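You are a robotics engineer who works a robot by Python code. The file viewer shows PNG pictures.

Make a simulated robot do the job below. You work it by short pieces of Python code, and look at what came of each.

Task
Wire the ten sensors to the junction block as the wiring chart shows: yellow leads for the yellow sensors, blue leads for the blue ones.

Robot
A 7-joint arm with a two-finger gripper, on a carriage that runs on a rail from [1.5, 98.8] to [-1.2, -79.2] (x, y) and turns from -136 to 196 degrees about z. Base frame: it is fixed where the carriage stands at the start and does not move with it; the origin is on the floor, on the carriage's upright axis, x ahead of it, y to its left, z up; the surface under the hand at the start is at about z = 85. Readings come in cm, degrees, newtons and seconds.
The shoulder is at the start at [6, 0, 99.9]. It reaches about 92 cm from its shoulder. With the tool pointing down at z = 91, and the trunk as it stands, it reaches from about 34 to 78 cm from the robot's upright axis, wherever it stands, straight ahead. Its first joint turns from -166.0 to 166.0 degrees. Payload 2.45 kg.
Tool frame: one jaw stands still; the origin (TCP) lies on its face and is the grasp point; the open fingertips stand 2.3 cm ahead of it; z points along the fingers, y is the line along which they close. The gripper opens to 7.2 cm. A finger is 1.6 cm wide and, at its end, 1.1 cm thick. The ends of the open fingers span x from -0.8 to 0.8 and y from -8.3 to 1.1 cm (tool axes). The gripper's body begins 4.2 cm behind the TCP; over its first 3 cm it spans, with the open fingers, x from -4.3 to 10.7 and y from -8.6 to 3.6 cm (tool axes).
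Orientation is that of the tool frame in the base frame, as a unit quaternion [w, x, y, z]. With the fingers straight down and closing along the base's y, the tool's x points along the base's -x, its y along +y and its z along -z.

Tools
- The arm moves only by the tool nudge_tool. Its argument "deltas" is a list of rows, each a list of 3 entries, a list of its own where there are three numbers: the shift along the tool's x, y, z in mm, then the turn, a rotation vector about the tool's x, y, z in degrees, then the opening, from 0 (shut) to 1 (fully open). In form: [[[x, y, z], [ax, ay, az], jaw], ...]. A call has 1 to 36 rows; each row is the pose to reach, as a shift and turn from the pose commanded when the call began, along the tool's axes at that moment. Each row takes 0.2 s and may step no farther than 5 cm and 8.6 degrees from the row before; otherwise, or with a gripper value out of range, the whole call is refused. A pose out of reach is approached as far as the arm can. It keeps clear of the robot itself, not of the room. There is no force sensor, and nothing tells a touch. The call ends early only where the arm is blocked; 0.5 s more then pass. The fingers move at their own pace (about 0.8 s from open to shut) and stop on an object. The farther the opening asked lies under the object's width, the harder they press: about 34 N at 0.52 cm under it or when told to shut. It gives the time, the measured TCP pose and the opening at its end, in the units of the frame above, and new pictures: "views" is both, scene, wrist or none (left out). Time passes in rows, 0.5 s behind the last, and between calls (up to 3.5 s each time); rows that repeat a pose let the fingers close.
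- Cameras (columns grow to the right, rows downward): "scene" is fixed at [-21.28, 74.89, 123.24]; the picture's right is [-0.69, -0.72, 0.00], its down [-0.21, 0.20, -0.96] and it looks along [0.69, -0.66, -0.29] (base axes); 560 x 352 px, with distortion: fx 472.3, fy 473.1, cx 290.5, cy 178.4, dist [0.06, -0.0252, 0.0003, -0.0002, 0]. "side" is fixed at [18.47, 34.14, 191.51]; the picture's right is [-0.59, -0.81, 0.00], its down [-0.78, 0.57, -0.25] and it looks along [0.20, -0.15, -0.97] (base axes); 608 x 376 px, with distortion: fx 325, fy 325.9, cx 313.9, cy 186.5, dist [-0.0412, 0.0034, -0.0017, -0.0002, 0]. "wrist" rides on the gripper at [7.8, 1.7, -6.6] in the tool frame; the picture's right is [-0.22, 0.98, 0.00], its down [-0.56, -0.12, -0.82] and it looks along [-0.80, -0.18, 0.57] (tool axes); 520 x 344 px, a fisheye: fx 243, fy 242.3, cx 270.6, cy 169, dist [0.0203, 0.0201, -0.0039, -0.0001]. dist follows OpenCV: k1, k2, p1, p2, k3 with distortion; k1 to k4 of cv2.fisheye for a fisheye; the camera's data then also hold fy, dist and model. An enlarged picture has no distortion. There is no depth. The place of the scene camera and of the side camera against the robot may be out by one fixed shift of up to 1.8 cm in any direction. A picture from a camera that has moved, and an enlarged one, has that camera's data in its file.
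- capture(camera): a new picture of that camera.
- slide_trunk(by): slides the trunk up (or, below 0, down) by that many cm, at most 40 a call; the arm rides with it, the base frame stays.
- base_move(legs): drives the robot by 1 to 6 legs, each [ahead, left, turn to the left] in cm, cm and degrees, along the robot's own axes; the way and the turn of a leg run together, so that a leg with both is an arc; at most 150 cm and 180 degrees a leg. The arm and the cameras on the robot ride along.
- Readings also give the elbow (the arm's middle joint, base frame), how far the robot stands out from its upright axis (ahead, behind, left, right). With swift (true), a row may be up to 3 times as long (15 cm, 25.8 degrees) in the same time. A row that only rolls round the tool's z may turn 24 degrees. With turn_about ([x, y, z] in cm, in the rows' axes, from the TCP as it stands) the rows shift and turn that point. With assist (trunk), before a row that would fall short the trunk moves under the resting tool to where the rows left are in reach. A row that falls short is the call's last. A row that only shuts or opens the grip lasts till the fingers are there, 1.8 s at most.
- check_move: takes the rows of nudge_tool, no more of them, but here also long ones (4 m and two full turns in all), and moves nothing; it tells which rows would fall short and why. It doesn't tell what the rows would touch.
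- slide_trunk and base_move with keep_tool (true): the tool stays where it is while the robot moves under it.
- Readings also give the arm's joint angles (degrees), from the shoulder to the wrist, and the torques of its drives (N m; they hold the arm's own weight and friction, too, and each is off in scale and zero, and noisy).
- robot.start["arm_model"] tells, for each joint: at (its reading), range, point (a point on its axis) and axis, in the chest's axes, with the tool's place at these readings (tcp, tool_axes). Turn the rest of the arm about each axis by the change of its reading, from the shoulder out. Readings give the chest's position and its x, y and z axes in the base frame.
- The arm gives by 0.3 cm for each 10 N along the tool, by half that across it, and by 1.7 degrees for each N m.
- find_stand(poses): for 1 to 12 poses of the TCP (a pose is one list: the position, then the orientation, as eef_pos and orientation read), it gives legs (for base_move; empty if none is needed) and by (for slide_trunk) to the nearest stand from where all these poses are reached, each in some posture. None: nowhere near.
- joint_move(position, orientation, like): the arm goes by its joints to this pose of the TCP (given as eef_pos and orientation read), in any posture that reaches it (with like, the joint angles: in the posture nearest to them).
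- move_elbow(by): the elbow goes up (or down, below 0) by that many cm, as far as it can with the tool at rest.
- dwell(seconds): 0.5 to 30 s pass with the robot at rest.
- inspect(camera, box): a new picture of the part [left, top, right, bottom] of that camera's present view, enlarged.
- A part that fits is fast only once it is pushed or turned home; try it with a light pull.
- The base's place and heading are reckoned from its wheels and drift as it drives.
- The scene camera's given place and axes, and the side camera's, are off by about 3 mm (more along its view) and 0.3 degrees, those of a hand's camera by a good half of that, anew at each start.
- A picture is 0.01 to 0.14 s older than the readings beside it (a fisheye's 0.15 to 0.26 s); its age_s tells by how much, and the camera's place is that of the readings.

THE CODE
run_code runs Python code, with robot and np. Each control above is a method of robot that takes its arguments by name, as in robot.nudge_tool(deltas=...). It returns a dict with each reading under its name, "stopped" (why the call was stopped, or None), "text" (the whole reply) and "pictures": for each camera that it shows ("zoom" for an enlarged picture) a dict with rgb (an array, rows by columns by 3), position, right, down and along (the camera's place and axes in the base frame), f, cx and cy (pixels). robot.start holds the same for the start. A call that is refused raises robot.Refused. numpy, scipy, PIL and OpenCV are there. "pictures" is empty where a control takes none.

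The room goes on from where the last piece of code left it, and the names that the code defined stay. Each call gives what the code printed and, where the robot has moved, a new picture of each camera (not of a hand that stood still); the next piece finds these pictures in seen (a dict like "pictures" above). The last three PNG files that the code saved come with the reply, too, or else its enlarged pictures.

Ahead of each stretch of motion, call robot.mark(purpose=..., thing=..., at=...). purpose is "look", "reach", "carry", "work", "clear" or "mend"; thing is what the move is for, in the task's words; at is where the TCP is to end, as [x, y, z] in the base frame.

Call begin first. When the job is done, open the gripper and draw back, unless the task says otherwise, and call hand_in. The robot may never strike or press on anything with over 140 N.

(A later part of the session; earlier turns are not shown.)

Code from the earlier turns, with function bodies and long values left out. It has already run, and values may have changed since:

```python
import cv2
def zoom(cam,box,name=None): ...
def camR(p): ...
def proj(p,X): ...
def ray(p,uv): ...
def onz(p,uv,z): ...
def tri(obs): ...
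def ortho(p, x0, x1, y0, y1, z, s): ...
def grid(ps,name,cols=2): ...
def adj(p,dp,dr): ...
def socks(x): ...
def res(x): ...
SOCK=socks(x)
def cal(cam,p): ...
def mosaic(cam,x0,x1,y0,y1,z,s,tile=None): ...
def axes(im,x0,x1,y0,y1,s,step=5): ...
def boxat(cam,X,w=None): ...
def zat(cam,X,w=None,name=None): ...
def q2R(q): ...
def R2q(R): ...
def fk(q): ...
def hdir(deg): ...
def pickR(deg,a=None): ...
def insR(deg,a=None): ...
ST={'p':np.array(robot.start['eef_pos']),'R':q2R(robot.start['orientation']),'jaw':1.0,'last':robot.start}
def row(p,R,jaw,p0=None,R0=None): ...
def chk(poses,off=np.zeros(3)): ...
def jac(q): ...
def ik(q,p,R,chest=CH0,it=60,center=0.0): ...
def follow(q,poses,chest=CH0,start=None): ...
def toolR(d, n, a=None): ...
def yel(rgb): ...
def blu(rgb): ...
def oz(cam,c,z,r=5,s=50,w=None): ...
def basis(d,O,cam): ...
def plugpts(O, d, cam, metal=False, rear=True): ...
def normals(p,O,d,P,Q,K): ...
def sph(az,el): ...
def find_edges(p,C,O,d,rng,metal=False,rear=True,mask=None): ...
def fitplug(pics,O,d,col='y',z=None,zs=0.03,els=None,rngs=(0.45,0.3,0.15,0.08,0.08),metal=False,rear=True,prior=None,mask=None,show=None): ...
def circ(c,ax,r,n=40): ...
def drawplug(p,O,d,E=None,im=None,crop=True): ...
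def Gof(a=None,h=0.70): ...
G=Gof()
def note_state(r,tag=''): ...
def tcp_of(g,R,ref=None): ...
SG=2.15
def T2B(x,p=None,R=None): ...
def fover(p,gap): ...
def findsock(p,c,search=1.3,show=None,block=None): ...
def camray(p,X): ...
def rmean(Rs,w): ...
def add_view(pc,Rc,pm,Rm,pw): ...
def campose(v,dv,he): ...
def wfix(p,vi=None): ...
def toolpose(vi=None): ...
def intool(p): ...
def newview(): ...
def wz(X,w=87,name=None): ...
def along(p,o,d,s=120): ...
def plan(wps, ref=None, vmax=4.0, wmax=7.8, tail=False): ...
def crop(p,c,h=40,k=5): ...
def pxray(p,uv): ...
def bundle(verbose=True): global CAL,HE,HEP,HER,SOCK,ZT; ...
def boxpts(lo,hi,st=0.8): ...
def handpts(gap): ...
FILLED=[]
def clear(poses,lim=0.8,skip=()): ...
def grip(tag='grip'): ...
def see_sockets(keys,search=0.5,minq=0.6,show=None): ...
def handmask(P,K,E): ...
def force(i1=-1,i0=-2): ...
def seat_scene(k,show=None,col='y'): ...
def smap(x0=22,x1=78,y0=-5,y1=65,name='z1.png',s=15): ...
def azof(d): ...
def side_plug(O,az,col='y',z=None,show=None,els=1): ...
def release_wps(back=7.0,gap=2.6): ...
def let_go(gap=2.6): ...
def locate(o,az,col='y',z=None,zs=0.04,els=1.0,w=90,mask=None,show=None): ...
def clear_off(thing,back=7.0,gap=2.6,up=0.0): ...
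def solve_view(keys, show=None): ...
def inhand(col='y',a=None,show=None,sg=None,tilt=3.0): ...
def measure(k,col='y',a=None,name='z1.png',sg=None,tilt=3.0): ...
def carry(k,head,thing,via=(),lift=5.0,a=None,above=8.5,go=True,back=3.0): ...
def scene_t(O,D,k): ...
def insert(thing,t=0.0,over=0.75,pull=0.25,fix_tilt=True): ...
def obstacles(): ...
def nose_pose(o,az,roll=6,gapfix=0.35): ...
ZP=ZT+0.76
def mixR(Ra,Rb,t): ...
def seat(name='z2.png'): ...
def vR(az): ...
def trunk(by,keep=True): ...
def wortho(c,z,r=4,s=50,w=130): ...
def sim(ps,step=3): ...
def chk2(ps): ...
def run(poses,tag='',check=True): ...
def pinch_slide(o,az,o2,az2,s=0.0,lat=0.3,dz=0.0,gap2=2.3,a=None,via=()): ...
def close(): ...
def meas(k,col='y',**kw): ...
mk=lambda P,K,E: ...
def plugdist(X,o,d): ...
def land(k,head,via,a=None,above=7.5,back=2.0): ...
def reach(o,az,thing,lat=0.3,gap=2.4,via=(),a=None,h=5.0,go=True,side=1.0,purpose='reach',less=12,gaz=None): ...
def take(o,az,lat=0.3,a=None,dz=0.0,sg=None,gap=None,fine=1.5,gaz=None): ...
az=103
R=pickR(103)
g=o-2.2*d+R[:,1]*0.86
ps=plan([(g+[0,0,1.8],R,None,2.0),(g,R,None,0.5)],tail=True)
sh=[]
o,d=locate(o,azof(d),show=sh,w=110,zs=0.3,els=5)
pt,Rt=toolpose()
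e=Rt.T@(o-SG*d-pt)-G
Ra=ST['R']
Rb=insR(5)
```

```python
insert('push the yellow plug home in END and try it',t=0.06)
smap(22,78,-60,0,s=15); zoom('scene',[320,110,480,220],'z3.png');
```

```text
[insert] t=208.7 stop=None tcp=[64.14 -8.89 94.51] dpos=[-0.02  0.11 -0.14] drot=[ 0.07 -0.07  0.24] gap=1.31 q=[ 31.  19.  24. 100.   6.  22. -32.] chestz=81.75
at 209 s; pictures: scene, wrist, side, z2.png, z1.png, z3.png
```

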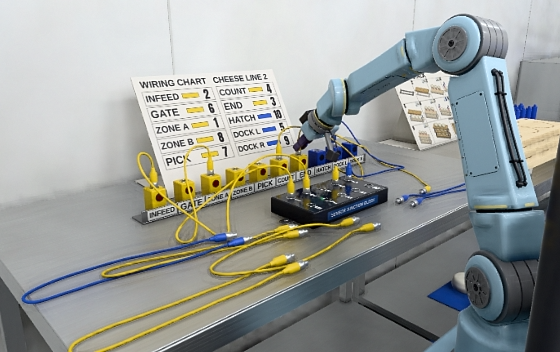

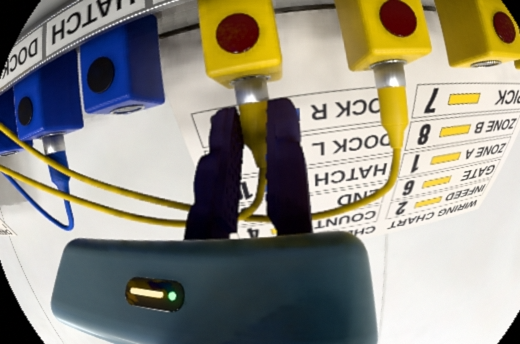

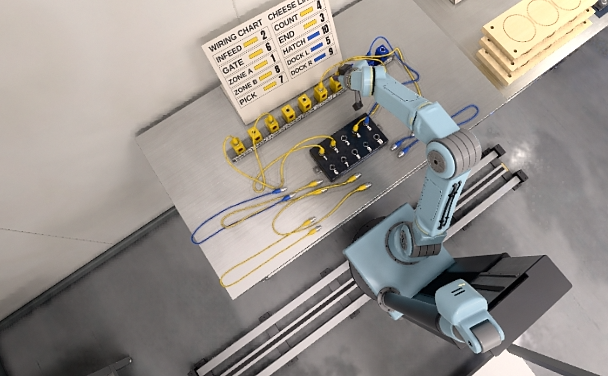

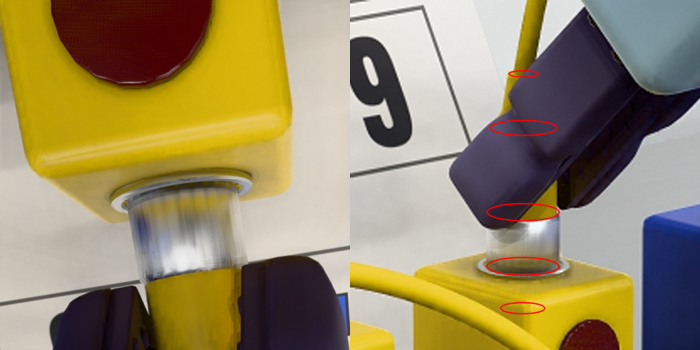

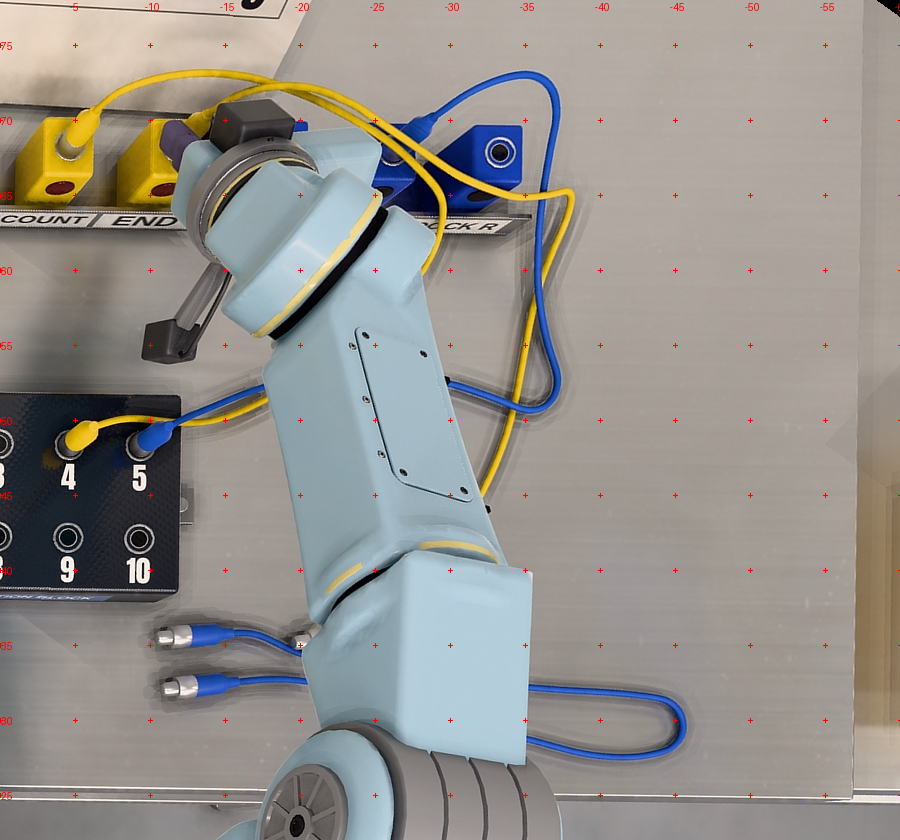

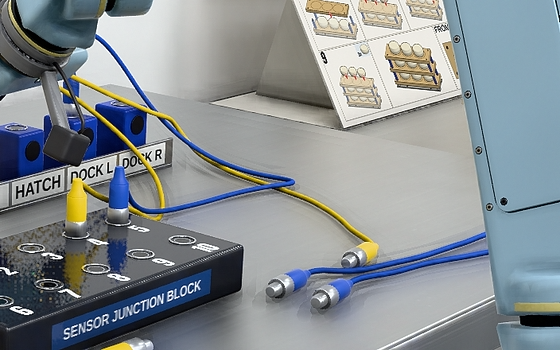

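```python
FILLED.append('END')
clear_off('yellow plug in the END sensor',gap=2.3)
o=np.array([35.7,-20.5,ZP]); az=120
reach(o,az,'END lead, second plug',gap=2.3,side=1.5,h=4.5,via=[(np.array([47,-13,101.]),mixR(ST['R'],pickR(az),0.45))])
sh=[]; o,d=locate(o,az,show=sh)
grid([sh[0],wortho(o+[0,-1,0],ZP,4,50,150)],'z1.png')
```

```text
[clear] t=210.3 stop=None tcp=[59.19 -9.17 99.76] dpos=[-0.01 -0.04  0.16] drot=[ 0.07 -0.07  0.24] gap=2.32 q=[ 39.  10.  29. 103.  11.  30. -39.] chestz=81.78
rows 18 way {} grasp {}
[reach] t=214.2 stop=None tcp=[ 39.39 -21.95  91.82] dpos=[-0.11  0.07  0.08] drot=[-0.07  0.05 -0.15] gap=2.32 q=[ 50.  27.  15.  92. -35. 130. -22.] chestz=81.8
wrist [ 35.74 -20.44  85.75] 98.3 el 0.3 (28, 0.07) moved [ 0.04  0.06 -0.  ]
at 214 s; pictures: scene, wrist, side, z1.png
```

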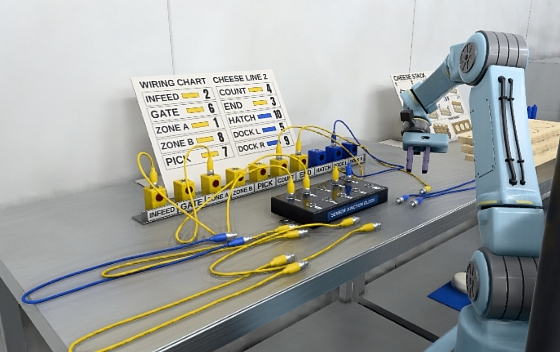

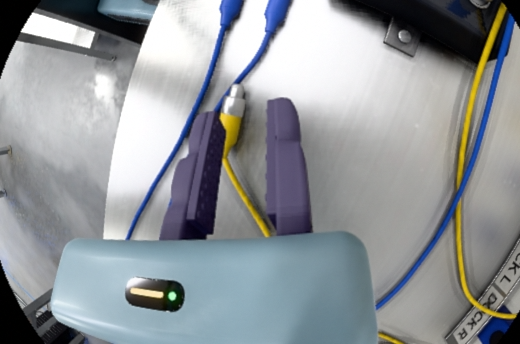

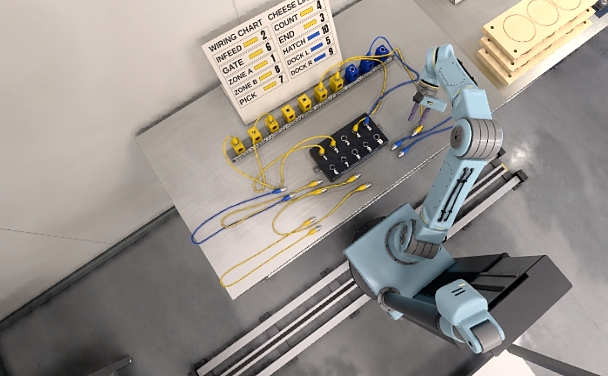

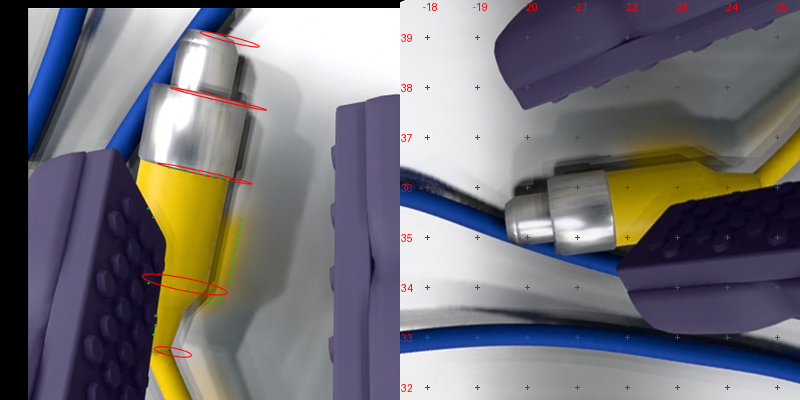

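```python
sh=[]; p=wz([35.6,-22,ZP],100)
o,d,qq=fitplug([p],[35.45,-20.5,ZP],hdir(96),z=ZP,els=1,rear=False,metal=True,mask=lambda P,K,E:(K!=0)|(P[:,0]>35.7),rngs=(.15,.1,.08,.06),show=sh); print(o,azof(d),qq)
assert np.linalg.norm(o-[35.45,-20.5,ZP])<0.2 and abs(azof(d)-96)<5
R=pickR(98); g=o-2.25*d+R[:,1]*0.8; g[2]=ZP
ps=plan([(g+[0,0,2.2],R,None,2.0),(g+[0,0,0.6],R,None,0.7),(g+R[:,1]*0.55,R,None,0.4)]); print(clear(ps))
run(ps+[ps[-1],(ps[-1][0],R,0.0)],'take',check=False); assert 1.15<ST['last']['finger_gap']<1.5
Ra=ST['R']; Rb=insR(8)
carry(3,8,'END lead, second plug to port 3',lift=5,via=[(np.array([47.,-17,100]),mixR(Ra,Rb,0.5)),(np.array([53.,-5,102]),mixR(Ra,Rb,0.9))],back=-1.5,above=9)
meas(3)
```

```text
[ 35.44 -20.48  85.78] 96.66198649610259 (49, 0.14)
{('fix', 'table'): (0.06, 8), ('mov', 'table'): (0.06, 8)}
[take] t=217.0 stop=None tcp=[ 37.8  -23.49  87.5 ] dpos=[-0.11 -0.02  0.26] drot=[-0.04  0.48 -0.26] gap=1.35 q=[ 51.  26.   6. 101. -14. 111.  -6.] chestz=81.8
rows 24 way {} seated {('mov', 'plug4'): (0.41, 0)}
[carry] t=222.2 stop=None tcp=[46.1   1.67 94.07] dpos=[-0.03  0.09  0.07] drot=[-0.1  -0.17 -0.23] gap=1.35 q=[ 19.  -8.  17. 133.  38.  15. -51.] chestz=81.8
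 sock 3 [ 0.08 -0.01  0.  ] 0.53 1.0 used
 sock 9 [ 0.1 -0.   0. ] 0.527 1.0 used
 view dv [-0.1   0.01  0.01  0.01  0.   -0.  ] true-cmd [-0.07  0.03  0.09] res 1.4
 in hand: s 2.42 n 0.134 y -0.64 tilt n,y [-0.5  0.2] (50, 0.11)
 collar-socket [0.14 0.15 1.98] tip [0.13 0.15 1.08] axis [-0.007, 0.001, -1.0]
 scene t 0.08 22.3 4.2
at 222 s; pictures: scene, wrist, side, z1.png
```

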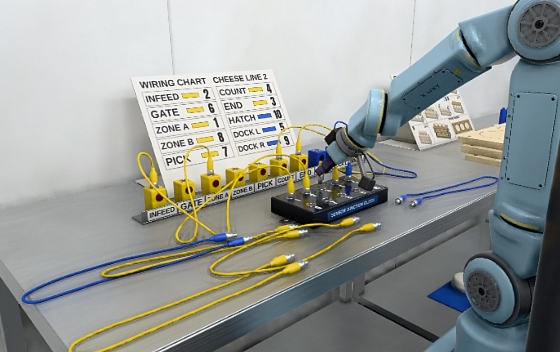

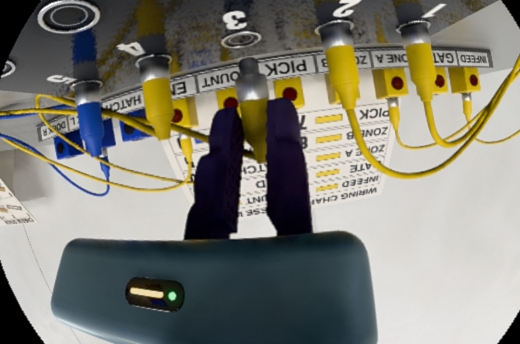

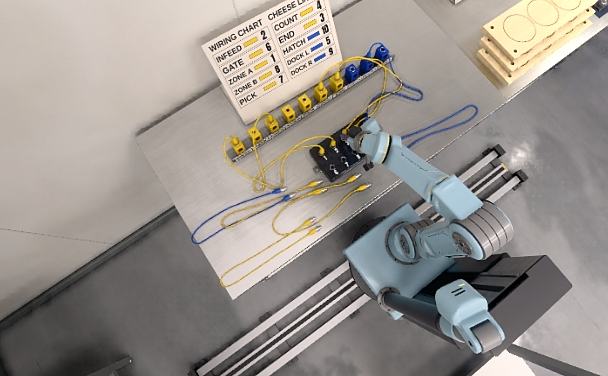

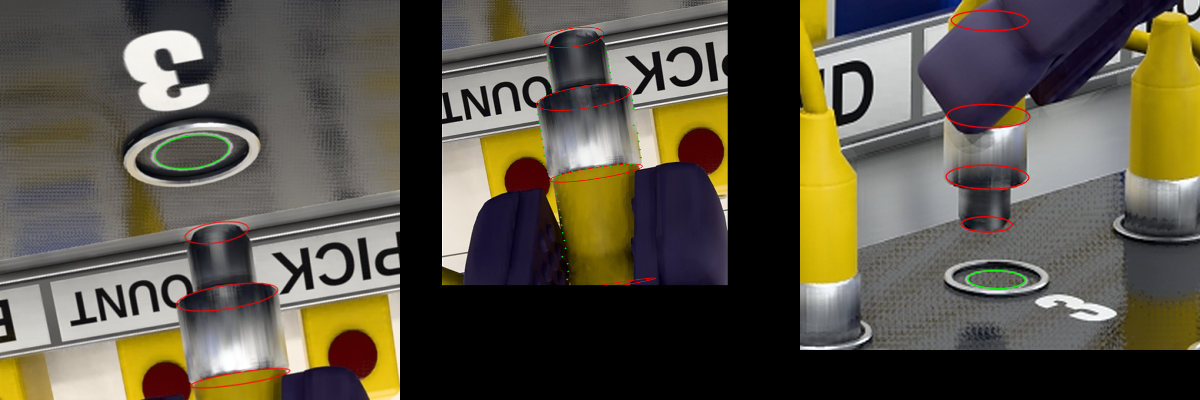

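```python
insert('push the yellow plug home in port 3 and try it',t=0.08)
smap(22,78,-60,60,s=11)
```

```text
[insert] t=224.5 stop=None tcp=[45.77  1.5  92.15] dpos=[-0.14  0.06 -0.13] drot=[ 0.03  0.25 -0.04] gap=1.35 q=[ 13.  -6.  12. 135.  48.  11. -59.] chestz=81.75
at 224 s; pictures: scene, wrist, side, z2.png, z1.png
```

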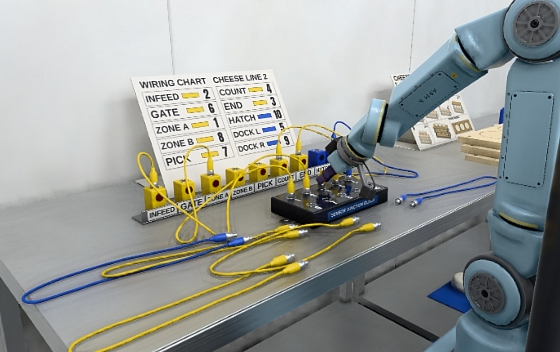

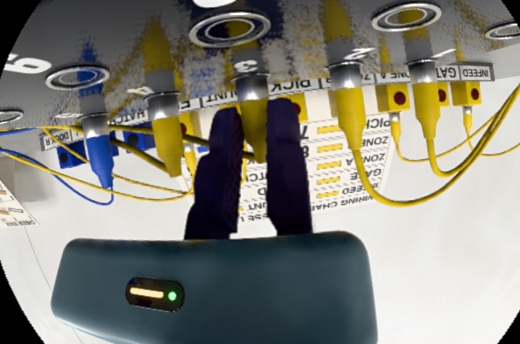

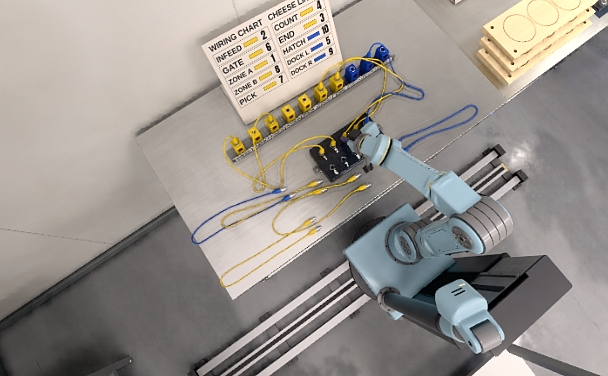

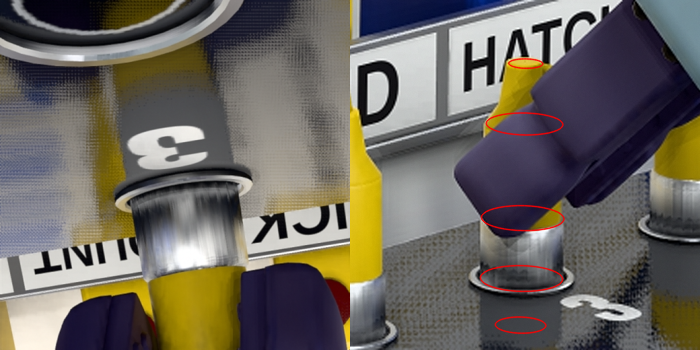

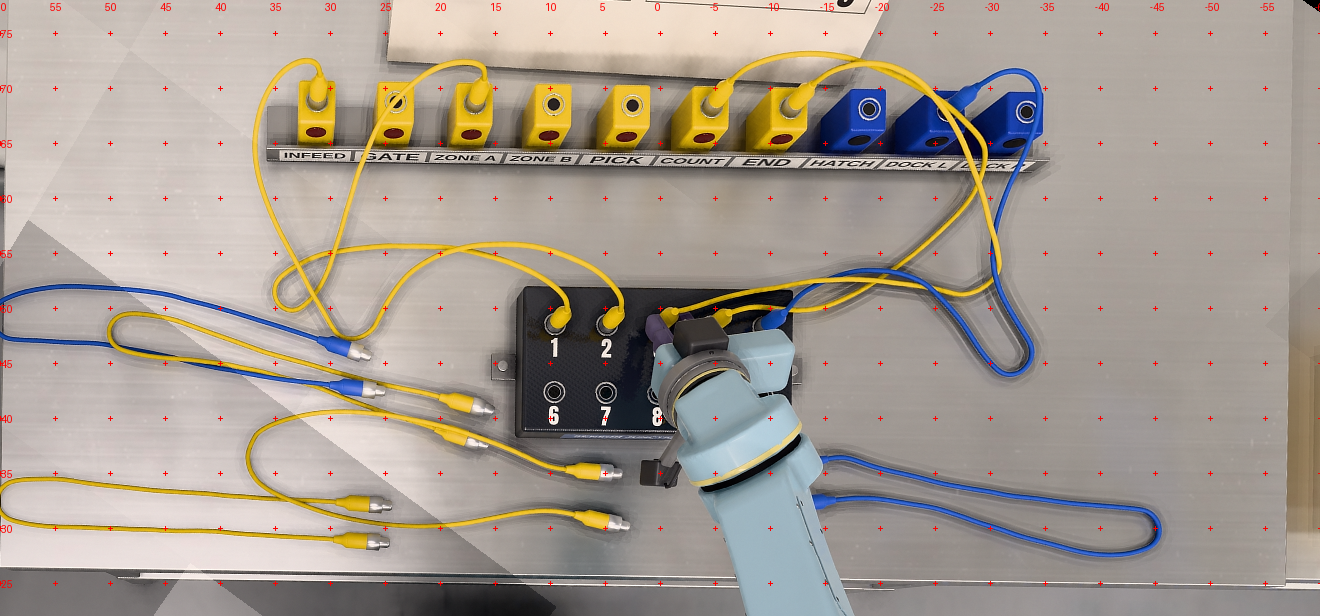

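```python
FILLED.append(3)
clear_off('yellow plug in port 3',gap=2.2)
o=np.array([35.7,-11.8,ZP]); az=95
reach(o,az,'blue lead for DOCK R, first plug',gap=2.2,side=0.9,h=5.5,via=[(np.array([37,-8,98.]),mixR(ST['R'],pickR(az),0.45))])
sh=[]; o,d=locate(o,az,'b',show=sh)
grid([sh[0],wortho(o+[-1,-1,0],ZP,4,50,150)],'z1.png')
```

```text
[clear] t=226.0 stop=None tcp=[40.85  1.17 97.21] dpos=[-0.12  0.12 -0.02] drot=[ 0.08  0.25 -0.14] gap=2.23 q=[ 24. -18.  17. 135.  34.  27. -52.] chestz=81.8
rows 20 way {} grasp {}
[reach] t=230.3 stop=None tcp=[ 37.94 -14.81  92.81] dpos=[0.04 0.02 0.07] drot=[ 0.04 -0.07 -0.38] gap=2.23 q=[ 51.  15.  13. 109.  -7. 110.   4.] chestz=81.76
wrist [ 35.57 -11.11  85.78] 100.9 el 0.1 (45, 0.18) moved [-0.13  0.69  0.03]
at 230 s; pictures: scene, wrist, side, z1.png
```

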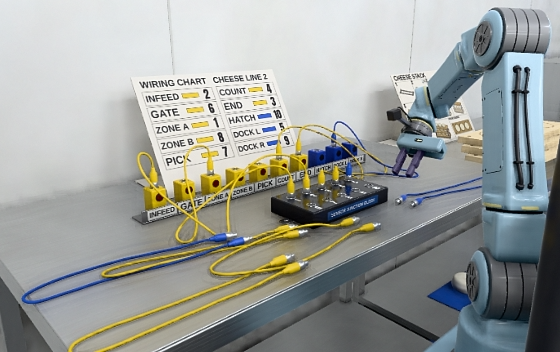

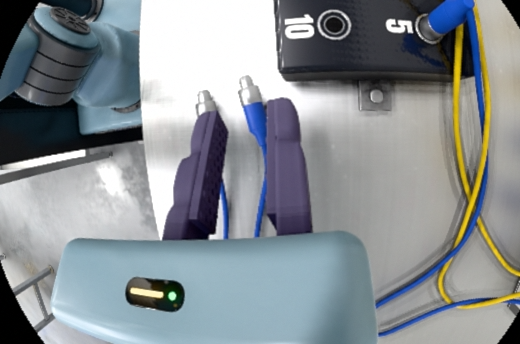

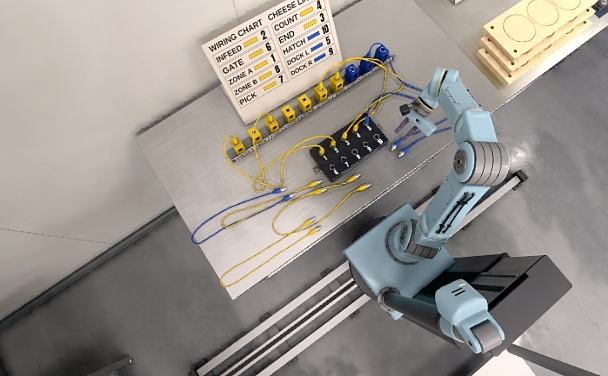

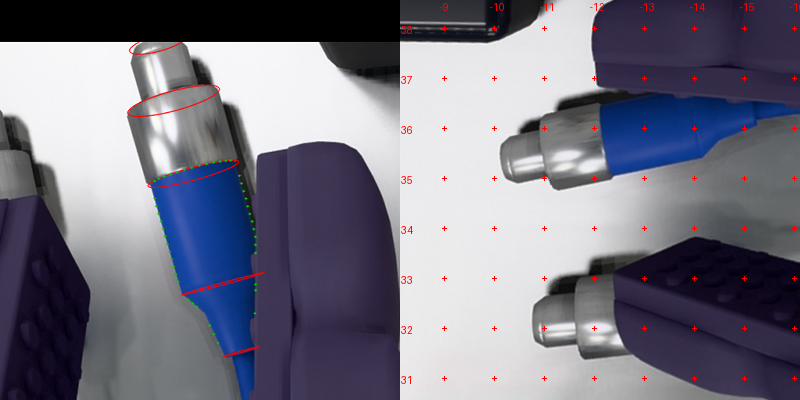

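```python
def marksock(p,ks):
    im=p['rgb'].copy()
    for k in ks:
        cv2.polylines(im,[(proj(p,[SOCK[k],SOCK[k]+[0,0,10]])*16).astype(np.int32)],False,(0,255,0),1,cv2.LINE_AA,4)
    return im
a=zat('scene',[62,-25,93],100); b=zat('side',[62,-25,93],90)
grid([marksock(a,['DOCK R','HATCH']),marksock(b,['DOCK R','HATCH'])],'z1.png')
```

```text
at 230 s; pictures: z1.png
```

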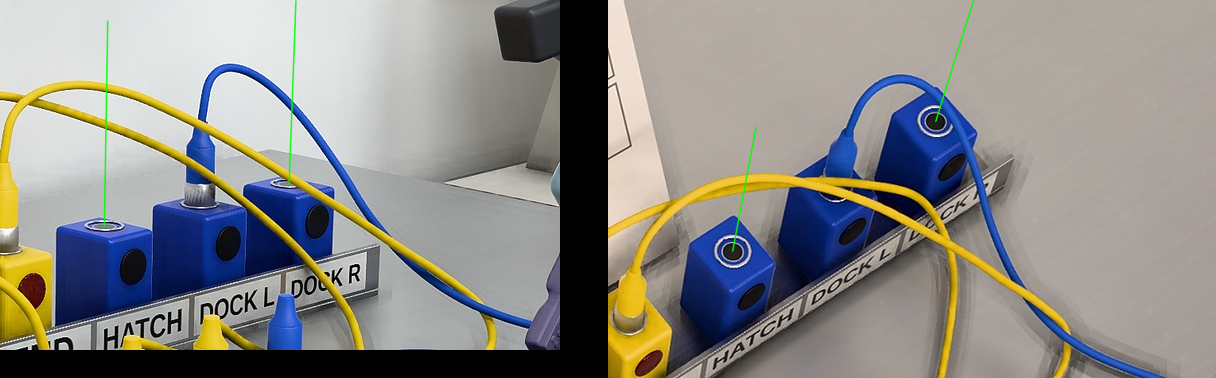

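```python
take(o,99,lat=0.35,gaz=azof(d))
Ra=ST['R']; Rb=insR(15)
carry('DOCK R',15,'blue lead, first plug to the DOCK R sensor',lift=5,via=[(np.array([47.,-28,99]),mixR(Ra,Rb,0.55))],back=2,above=8)
meas('DOCK R','b')
```

```text
take {}
[take] t=232.5 stop=None tcp=[ 37.15 -13.97  87.31] dpos=[-0.06  0.13  0.07] drot=[ 0.02  0.01 -0.13] gap=1.33 q=[ 49.  18.  12. 115.  -4. 100.   2.] chestz=81.76
rows 23 way {} seated {}
[carry] t=237.4 stop=None tcp=[ 63.81 -29.34  96.64] dpos=[0.02 0.11 0.05] drot=[ 0.19 -0.04 -0.13] gap=1.33 q=[ 56.  33.  34.  76.   6.  51. -71.] chestz=81.93
 sock DOCK R [ 0.08 -0.01  0.  ] 0.526 1.0 used
 view dv [-0.02  0.01 -0.02  0.    0.01  0.  ] true-cmd [0.   0.02 0.08] res 0.4
 in hand: s 2.05 n -0.067 y -0.641 tilt n,y [0.45 0.71] (42, 0.09)
 collar-socket [0.02 0.15 2.34] tip [0.03 0.16 1.44] axis [0.005, 0.016, -1.0]
 scene t 0.16 26.4 5.6
at 237 s; pictures: scene, wrist, side, z1.png
```

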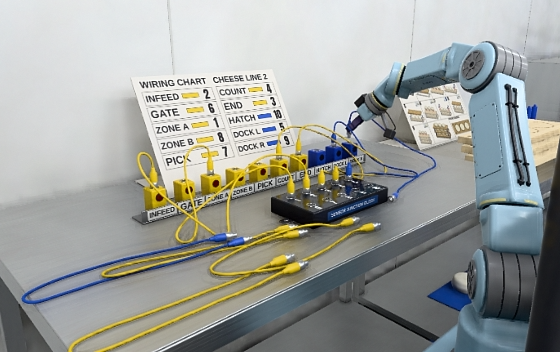

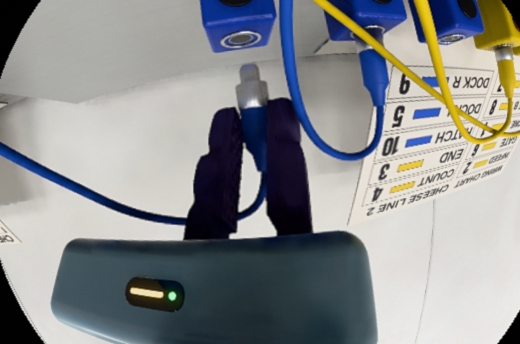

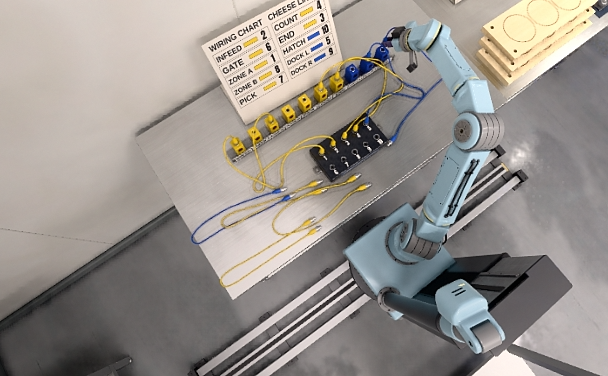

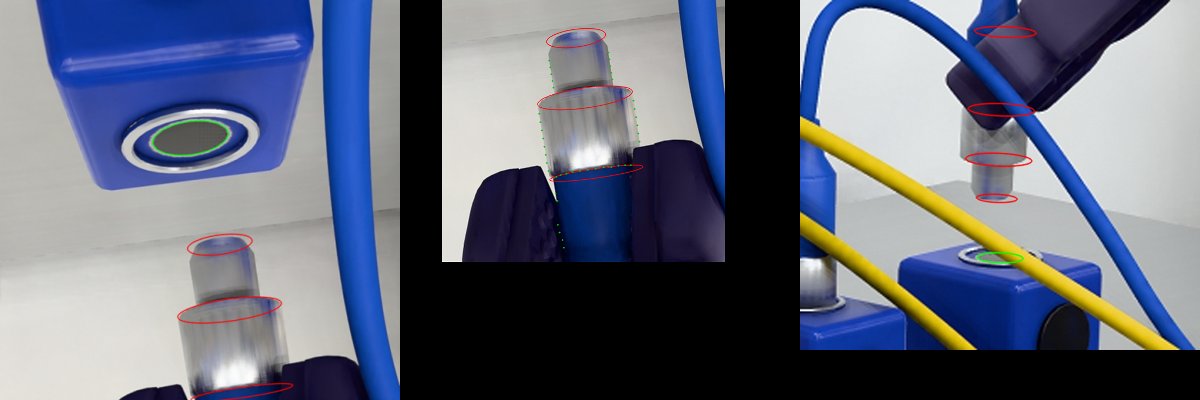

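```python
insert('push the blue plug home in DOCK R and try it',t=0.13)
smap(22,72,-55,15,s=14)
```

```text
[insert] t=240.0 stop=None tcp=[ 63.67 -29.66  94.37] dpos=[ 0.03 -0.05 -0.15] drot=[ 0.15  0.22 -0.13] gap=1.33 q=[ 56.  34.  34.  79.   8.  47. -72.] chestz=81.9
at 240 s; pictures: scene, wrist, side, z2.png, z1.png
```

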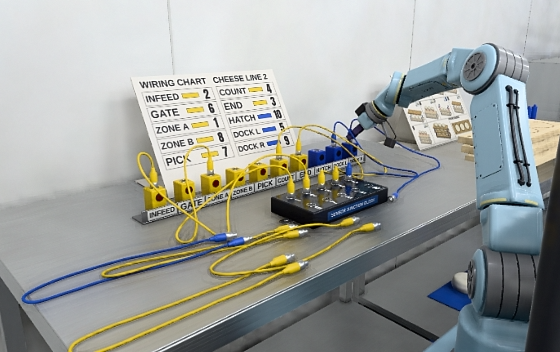

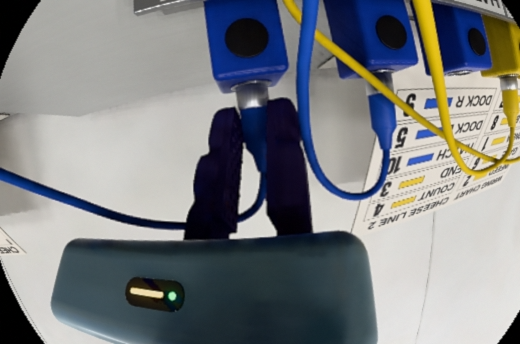

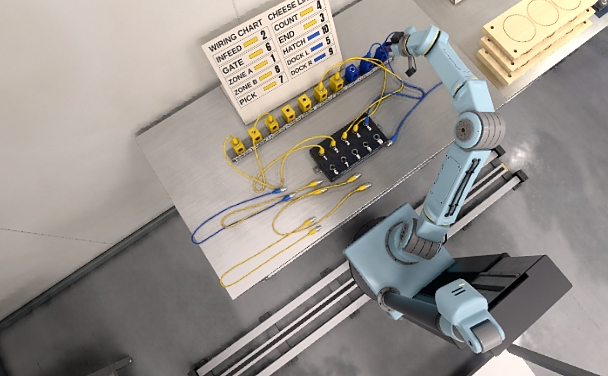

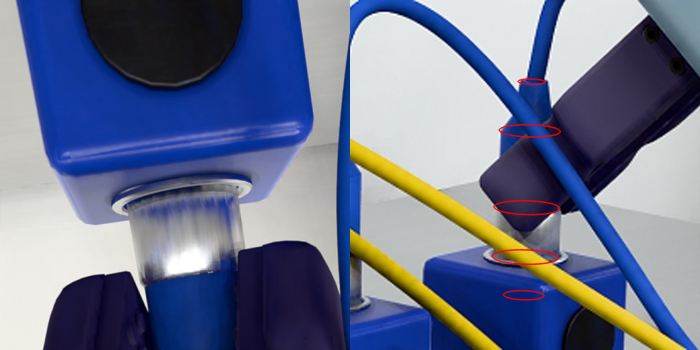

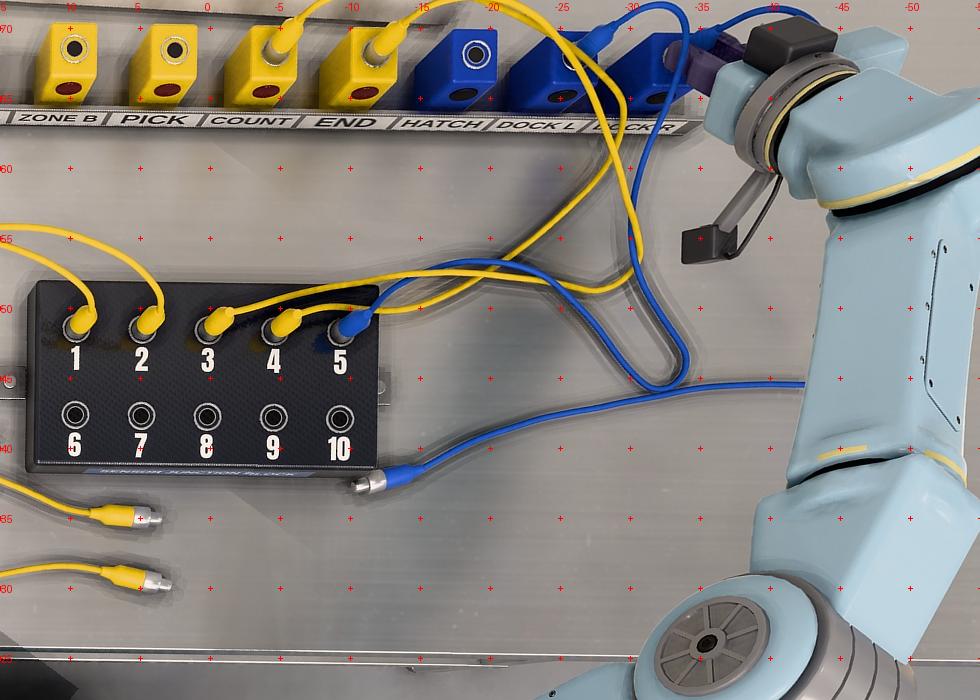

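```python
FILLED.append('DOCK R')
sh=[]; o,d=side_plug([37.55,-11.3],106,'b',show=sh); az=azof(d)
clear_off('blue plug in the DOCK R sensor',gap=2.3)
reach(o,az,'DOCK R lead, second plug',gap=2.3,side=0.8,h=5.5,via=[(np.array([48,-25,99.]),mixR(ST['R'],pickR(az),0.45))])
o,d=locate(o,az,'b',show=sh)
grid([sh[1],wortho(o+[0.5,-1,0],ZT,4,50,150)],'z1.png')
```

```text
side [ 37.5  -11.06  85.74] 103.8 (49, 0.14)
[clear] t=241.7 stop=None tcp=[ 58.71 -30.42  99.54] dpos=[-0.07  0.18  0.07] drot=[-0.23 -0.09 -0.3 ] gap=2.34 q=[ 63.  28.  36.  81.   9.  54. -76.] chestz=81.93
rows 20 way {} grasp {('fix', 'block'): (0.53, 0)}
[reach] t=245.9 stop=None tcp=[ 40.07 -13.64  92.66] dpos=[ 0.03  0.1  -0.07] drot=[ 0.   -0.15 -0.03] gap=2.34 q=[ 50.  18.  18. 104. -12. 112.   2.] chestz=81.79
wrist [ 37.6  -11.14  85.74] 104.3 el 0.2 (38, 0.05) moved [ 0.09 -0.08  0.  ]
at 246 s; pictures: scene, wrist, side, z1.png
```

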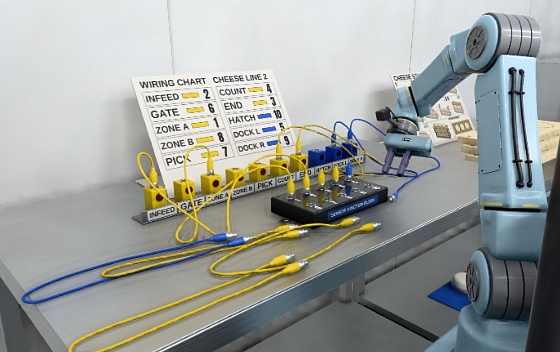

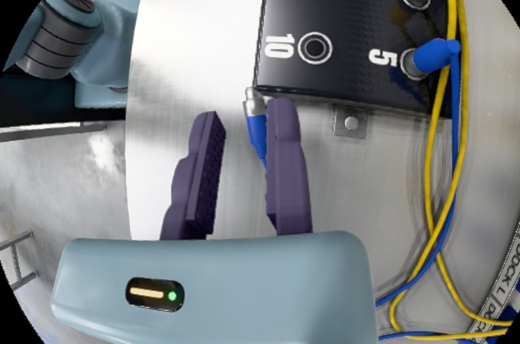

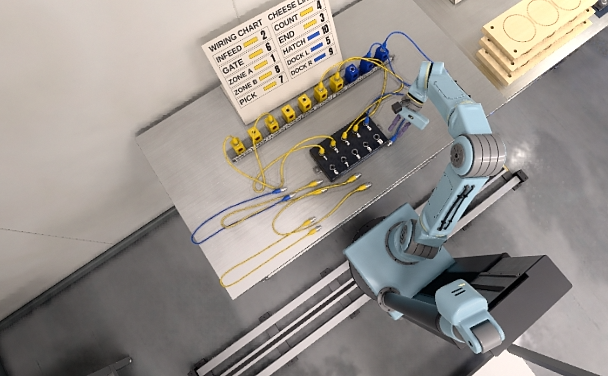

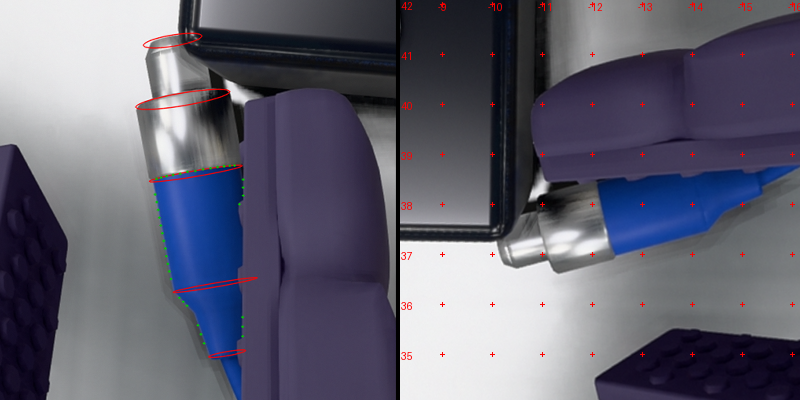

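```python
R=pickR(101); g=o-2.25*d+R[:,1]*0.3; g[2]=ZP
ps=plan([(g+[0,0,2.1],R,None,2.0),(g+[0,0,0.05],R,None,0.8)]); ge=g-R[:,1]*0.55; ps+=[(g-R[:,1]*0.3-R@G,R,ps[-1][2]),(ge-R@G,R,ps[-1][2])]; print(clear(ps))
run(ps+[(ps[-1][0],R,0.0)],'take',check=False); assert 1.15<ST['last']['finger_gap']<1.5
Ra=ST['R']; Rb=insR(0); g=ST['p']+Ra@G
robot.mark(purpose='carry',thing='DOCK R lead, second plug to port 9',at=tcp_of(SOCK[9]+[0,0,SG],Rb))
land(9,0,[(g+[-1,0,4],Ra,None,2.0),(np.array([34.,-8,95.5]),mixR(Ra,Rb,0.45)),(np.array([36.,-3.5,96.5]),mixR(Ra,Rb,0.8))],above=6.3,back=1.5)
meas(9,'b')
```

```text
{('fix', 'block'): (0.8, 5), ('fix', 'table'): (0.06, 6), ('mov', 'table'): (0.06, 6)}
[take] t=248.5 stop=None tcp=[ 38.81 -14.19  87.17] dpos=[-0.02  0.08 -0.07] drot=[-0.05 -0.2   0.07] gap=1.32 q=[ 49.  20.  15. 112.  -6. 101.   3.] chestz=81.79
rows 21 way {} seated {}
[carry] t=253.5 stop=None tcp=[40.2  -2.61 94.13] dpos=[0.05 0.11 0.13] drot=[-0.17 -0.03 -0.19] gap=1.32 q=[ 18. -16.   9. 140.  32.  16. -44.] chestz=81.77
 sock 9 [-0.1 -0.   0. ] 0.519 1.0 used
 sock 10 [0.04 0.07 0.  ] 0.647 0.31 
 sock 8 [-0.08 -0.06  0.  ] 0.521 1.0 used
 sock 7 [-0.07 -0.09  0.  ] 0.523 1.0 used
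 view dv [-0.02  0.03  0.05 -0.02  0.    0.01] true-cmd [0.08 0.08 0.16] res 0.6
 in hand: s 2.25 n -0.126 y -0.641 tilt n,y [0.67 0.66] (46, 0.1)
 collar-socket [0.08 0.18 2.21] tip [0.09 0.19 1.31] axis [0.012, 0.009, -1.0]
 scene t 0.06 15.3 7.8
at 254 s; pictures: scene, wrist, side, z1.png
```

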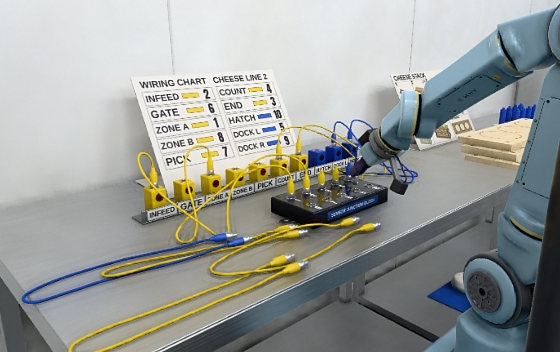

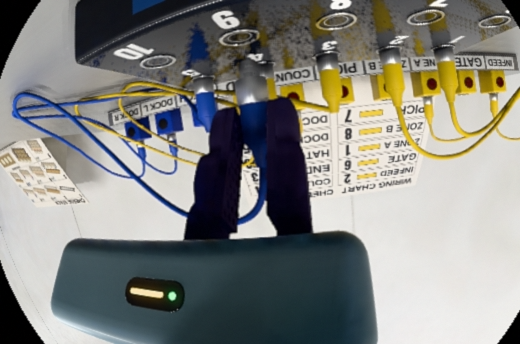

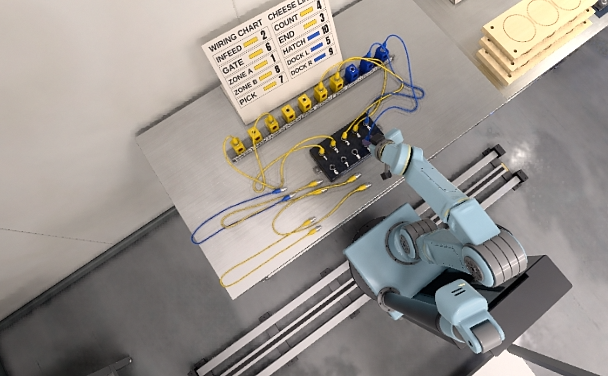

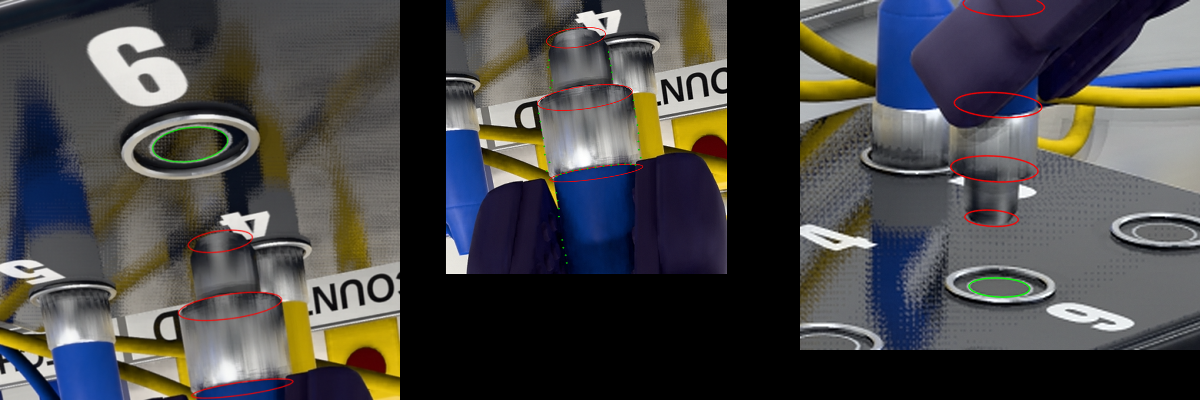

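```python
insert('push the blue plug home in port 9 and try it',t=0.06)
smap(22,72,-30,62,s=14)
```

```text
[insert] t=256.0 stop=None tcp=[40.03 -2.92 91.96] dpos=[ 0.02 -0.03 -0.09] drot=[0.   0.18 0.  ] gap=1.32 q=[  9. -14.   2. 143.  38.  10. -48.] chestz=81.61
at 256 s; pictures: scene, wrist, side, z2.png, z1.png
```

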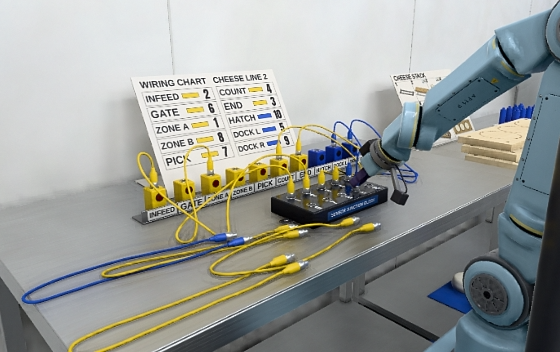

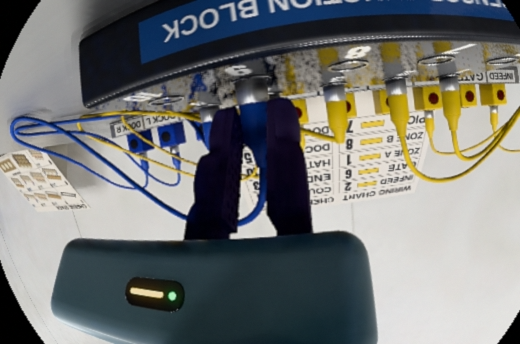

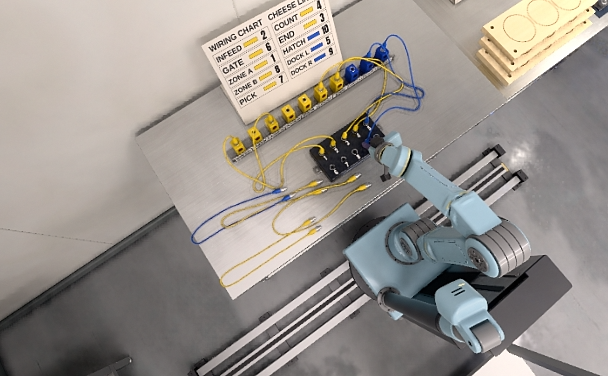

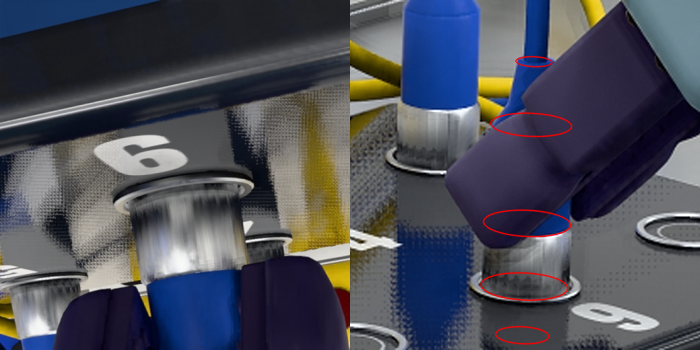

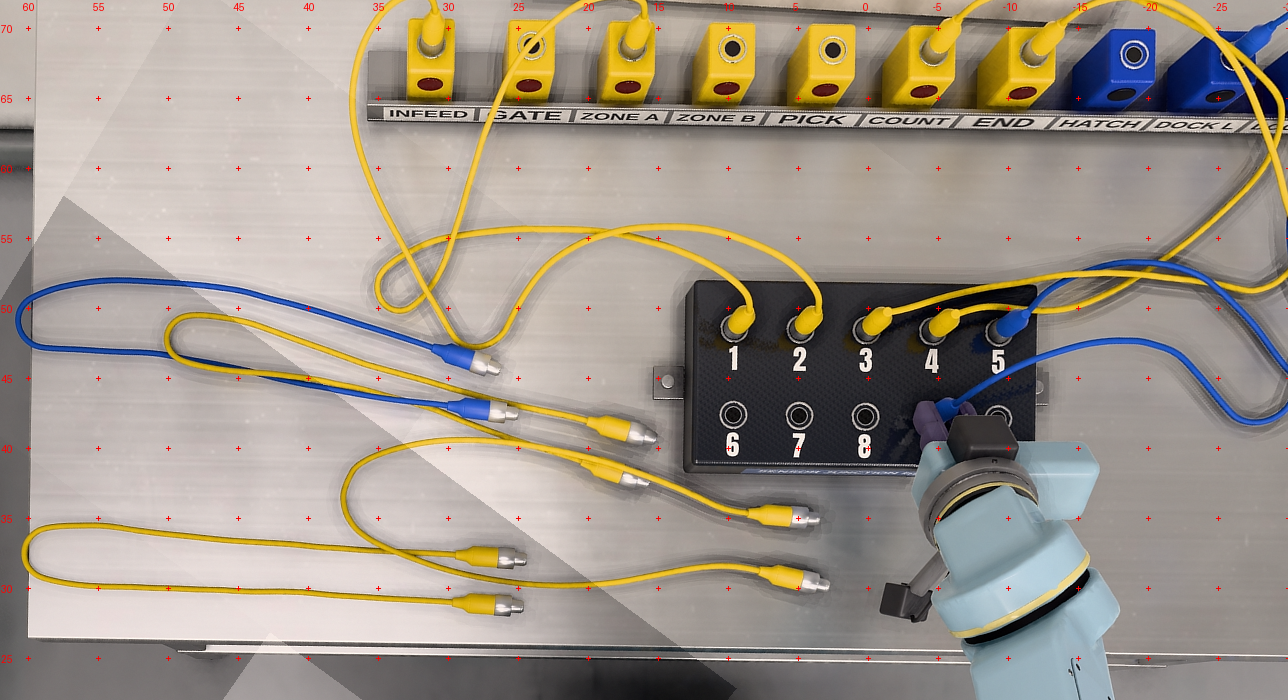

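```python
FILLED.append(9)
sh=[]; o,d=side_plug([35.1,4.3],-92,show=sh); az=azof(d); on,dn=side_plug([30.3,3.7],-103,show=sh)
F1=handpts(1.4)['fix']
for haz in(-85,-80,-75):
    for lat in(0.8,1.3,1.7):
        R=pickR(haz); g=o-SG*d+R[:,1]*lat; gp=lat+1.46+0.55
        c={k:v[0] for k,v in clear([(g-R@G,R,gp/7.2)],1.2).items() if k[1]!='table'}
        print(haz,lat,c,round(float(plugdist((F1-G)@R.T+g,on,dn).min()),2))
```

```text
side [35.04  4.49 85.75] -94.9 (49, 0.19)
side [30.36  3.76 85.75] -102.7 (49, 0.07)
-85 0.8 {('body', 'block'): -0.26, ('box', 'block'): 0.18, ('mov', 'block'): 0.38} 0.86
-85 1.3 {('body', 'block'): -0.3, ('box', 'block'): 0.67, ('mov', 'block'): 0.38} 0.37
-85 1.7 {('body', 'block'): -0.26, ('box', 'block'): 1.07, ('mov', 'block'): 0.38} 0.0
-80 0.8 {('body', 'block'): 0.07, ('box', 'block'): 0.79, ('mov', 'block'): 0.49} 0.83
-80 1.3 {('body', 'block'): 0.11, ('mov', 'block'): 0.49} 0.33
-80 1.7 {('body', 'block'): 0.05, ('mov', 'block'): 0.49} -0.05
-75 0.8 {('body', 'block'): 0.21, ('mov', 'block'): 0.44} 0.77
-75 1.3 {('body', 'block'): 0.21, ('mov', 'block'): 0.44} 0.27
-75 1.7 {('body', 'block'): 0.21, ('mov', 'block'): 0.44} -0.09
at 256 s; pictures: 839_zoom.png, 840_zoom.png
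```

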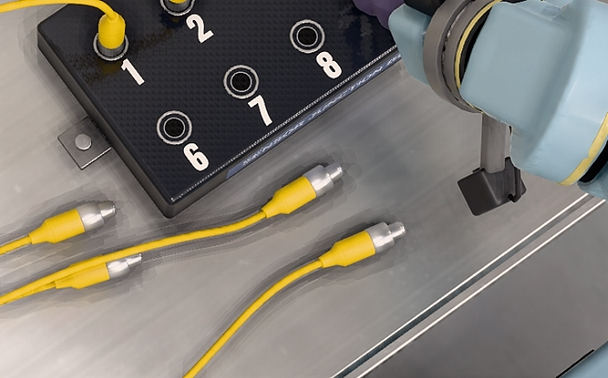

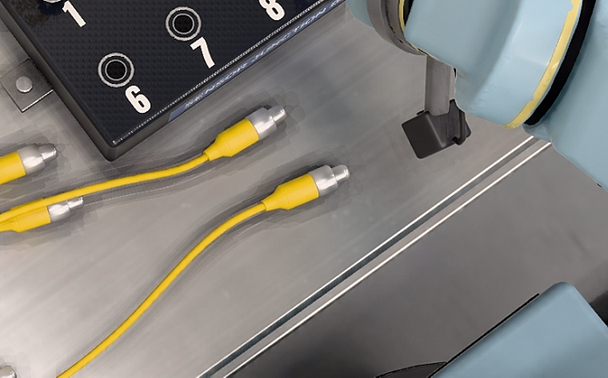

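```python
R0=ST['R']
for back,up in[(7,0),(5.5,1.5),(5,2.5)]:
    b=ST['p']+R0@G+R0[:,1]*0.3-R0[:,2]*back+[0,0,up]
    ps=plan([(b,R0,2.3,2.5)])
    print(back,up,clear(ps[1:])); chk2(ps)
```

```text
7 0 {}
every row is in reach
5.5 1.5 {}
every row is in reach
5 2.5 {}
every row is in reach
at 256 s; pictures: scene, wrist, side
```

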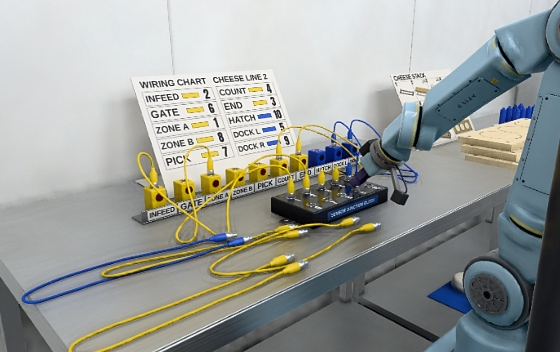

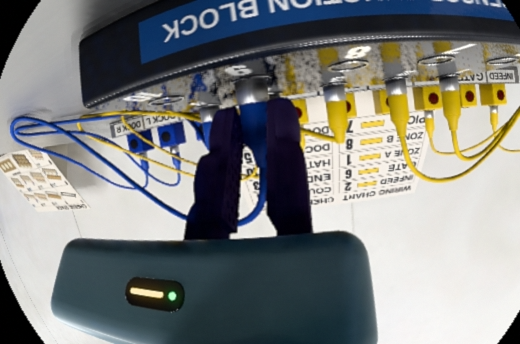

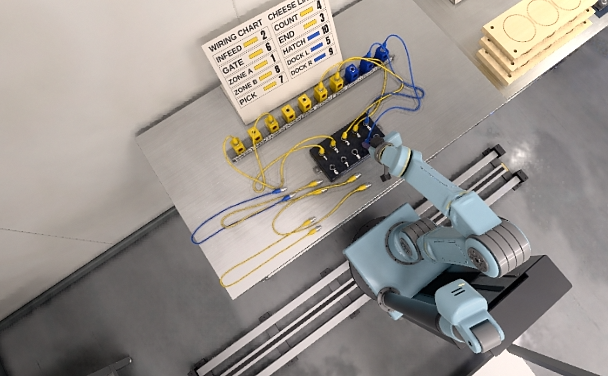

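```python
clear_off('blue plug in port 9',back=6,gap=2.3,up=1.0)
smap(22,78,-35,65,'z1.png',11)
```

```text
[clear] t=257.6 stop=None tcp=[35.8  -2.51 97.46] dpos=[0.04 0.08 0.17] drot=[-0.17  0.08 -0.19] gap=2.3 q=[ 23. -26.   9. 140.  25.  29. -45.] chestz=81.77
at 258 s; pictures: scene, wrist, side, z1.png
```

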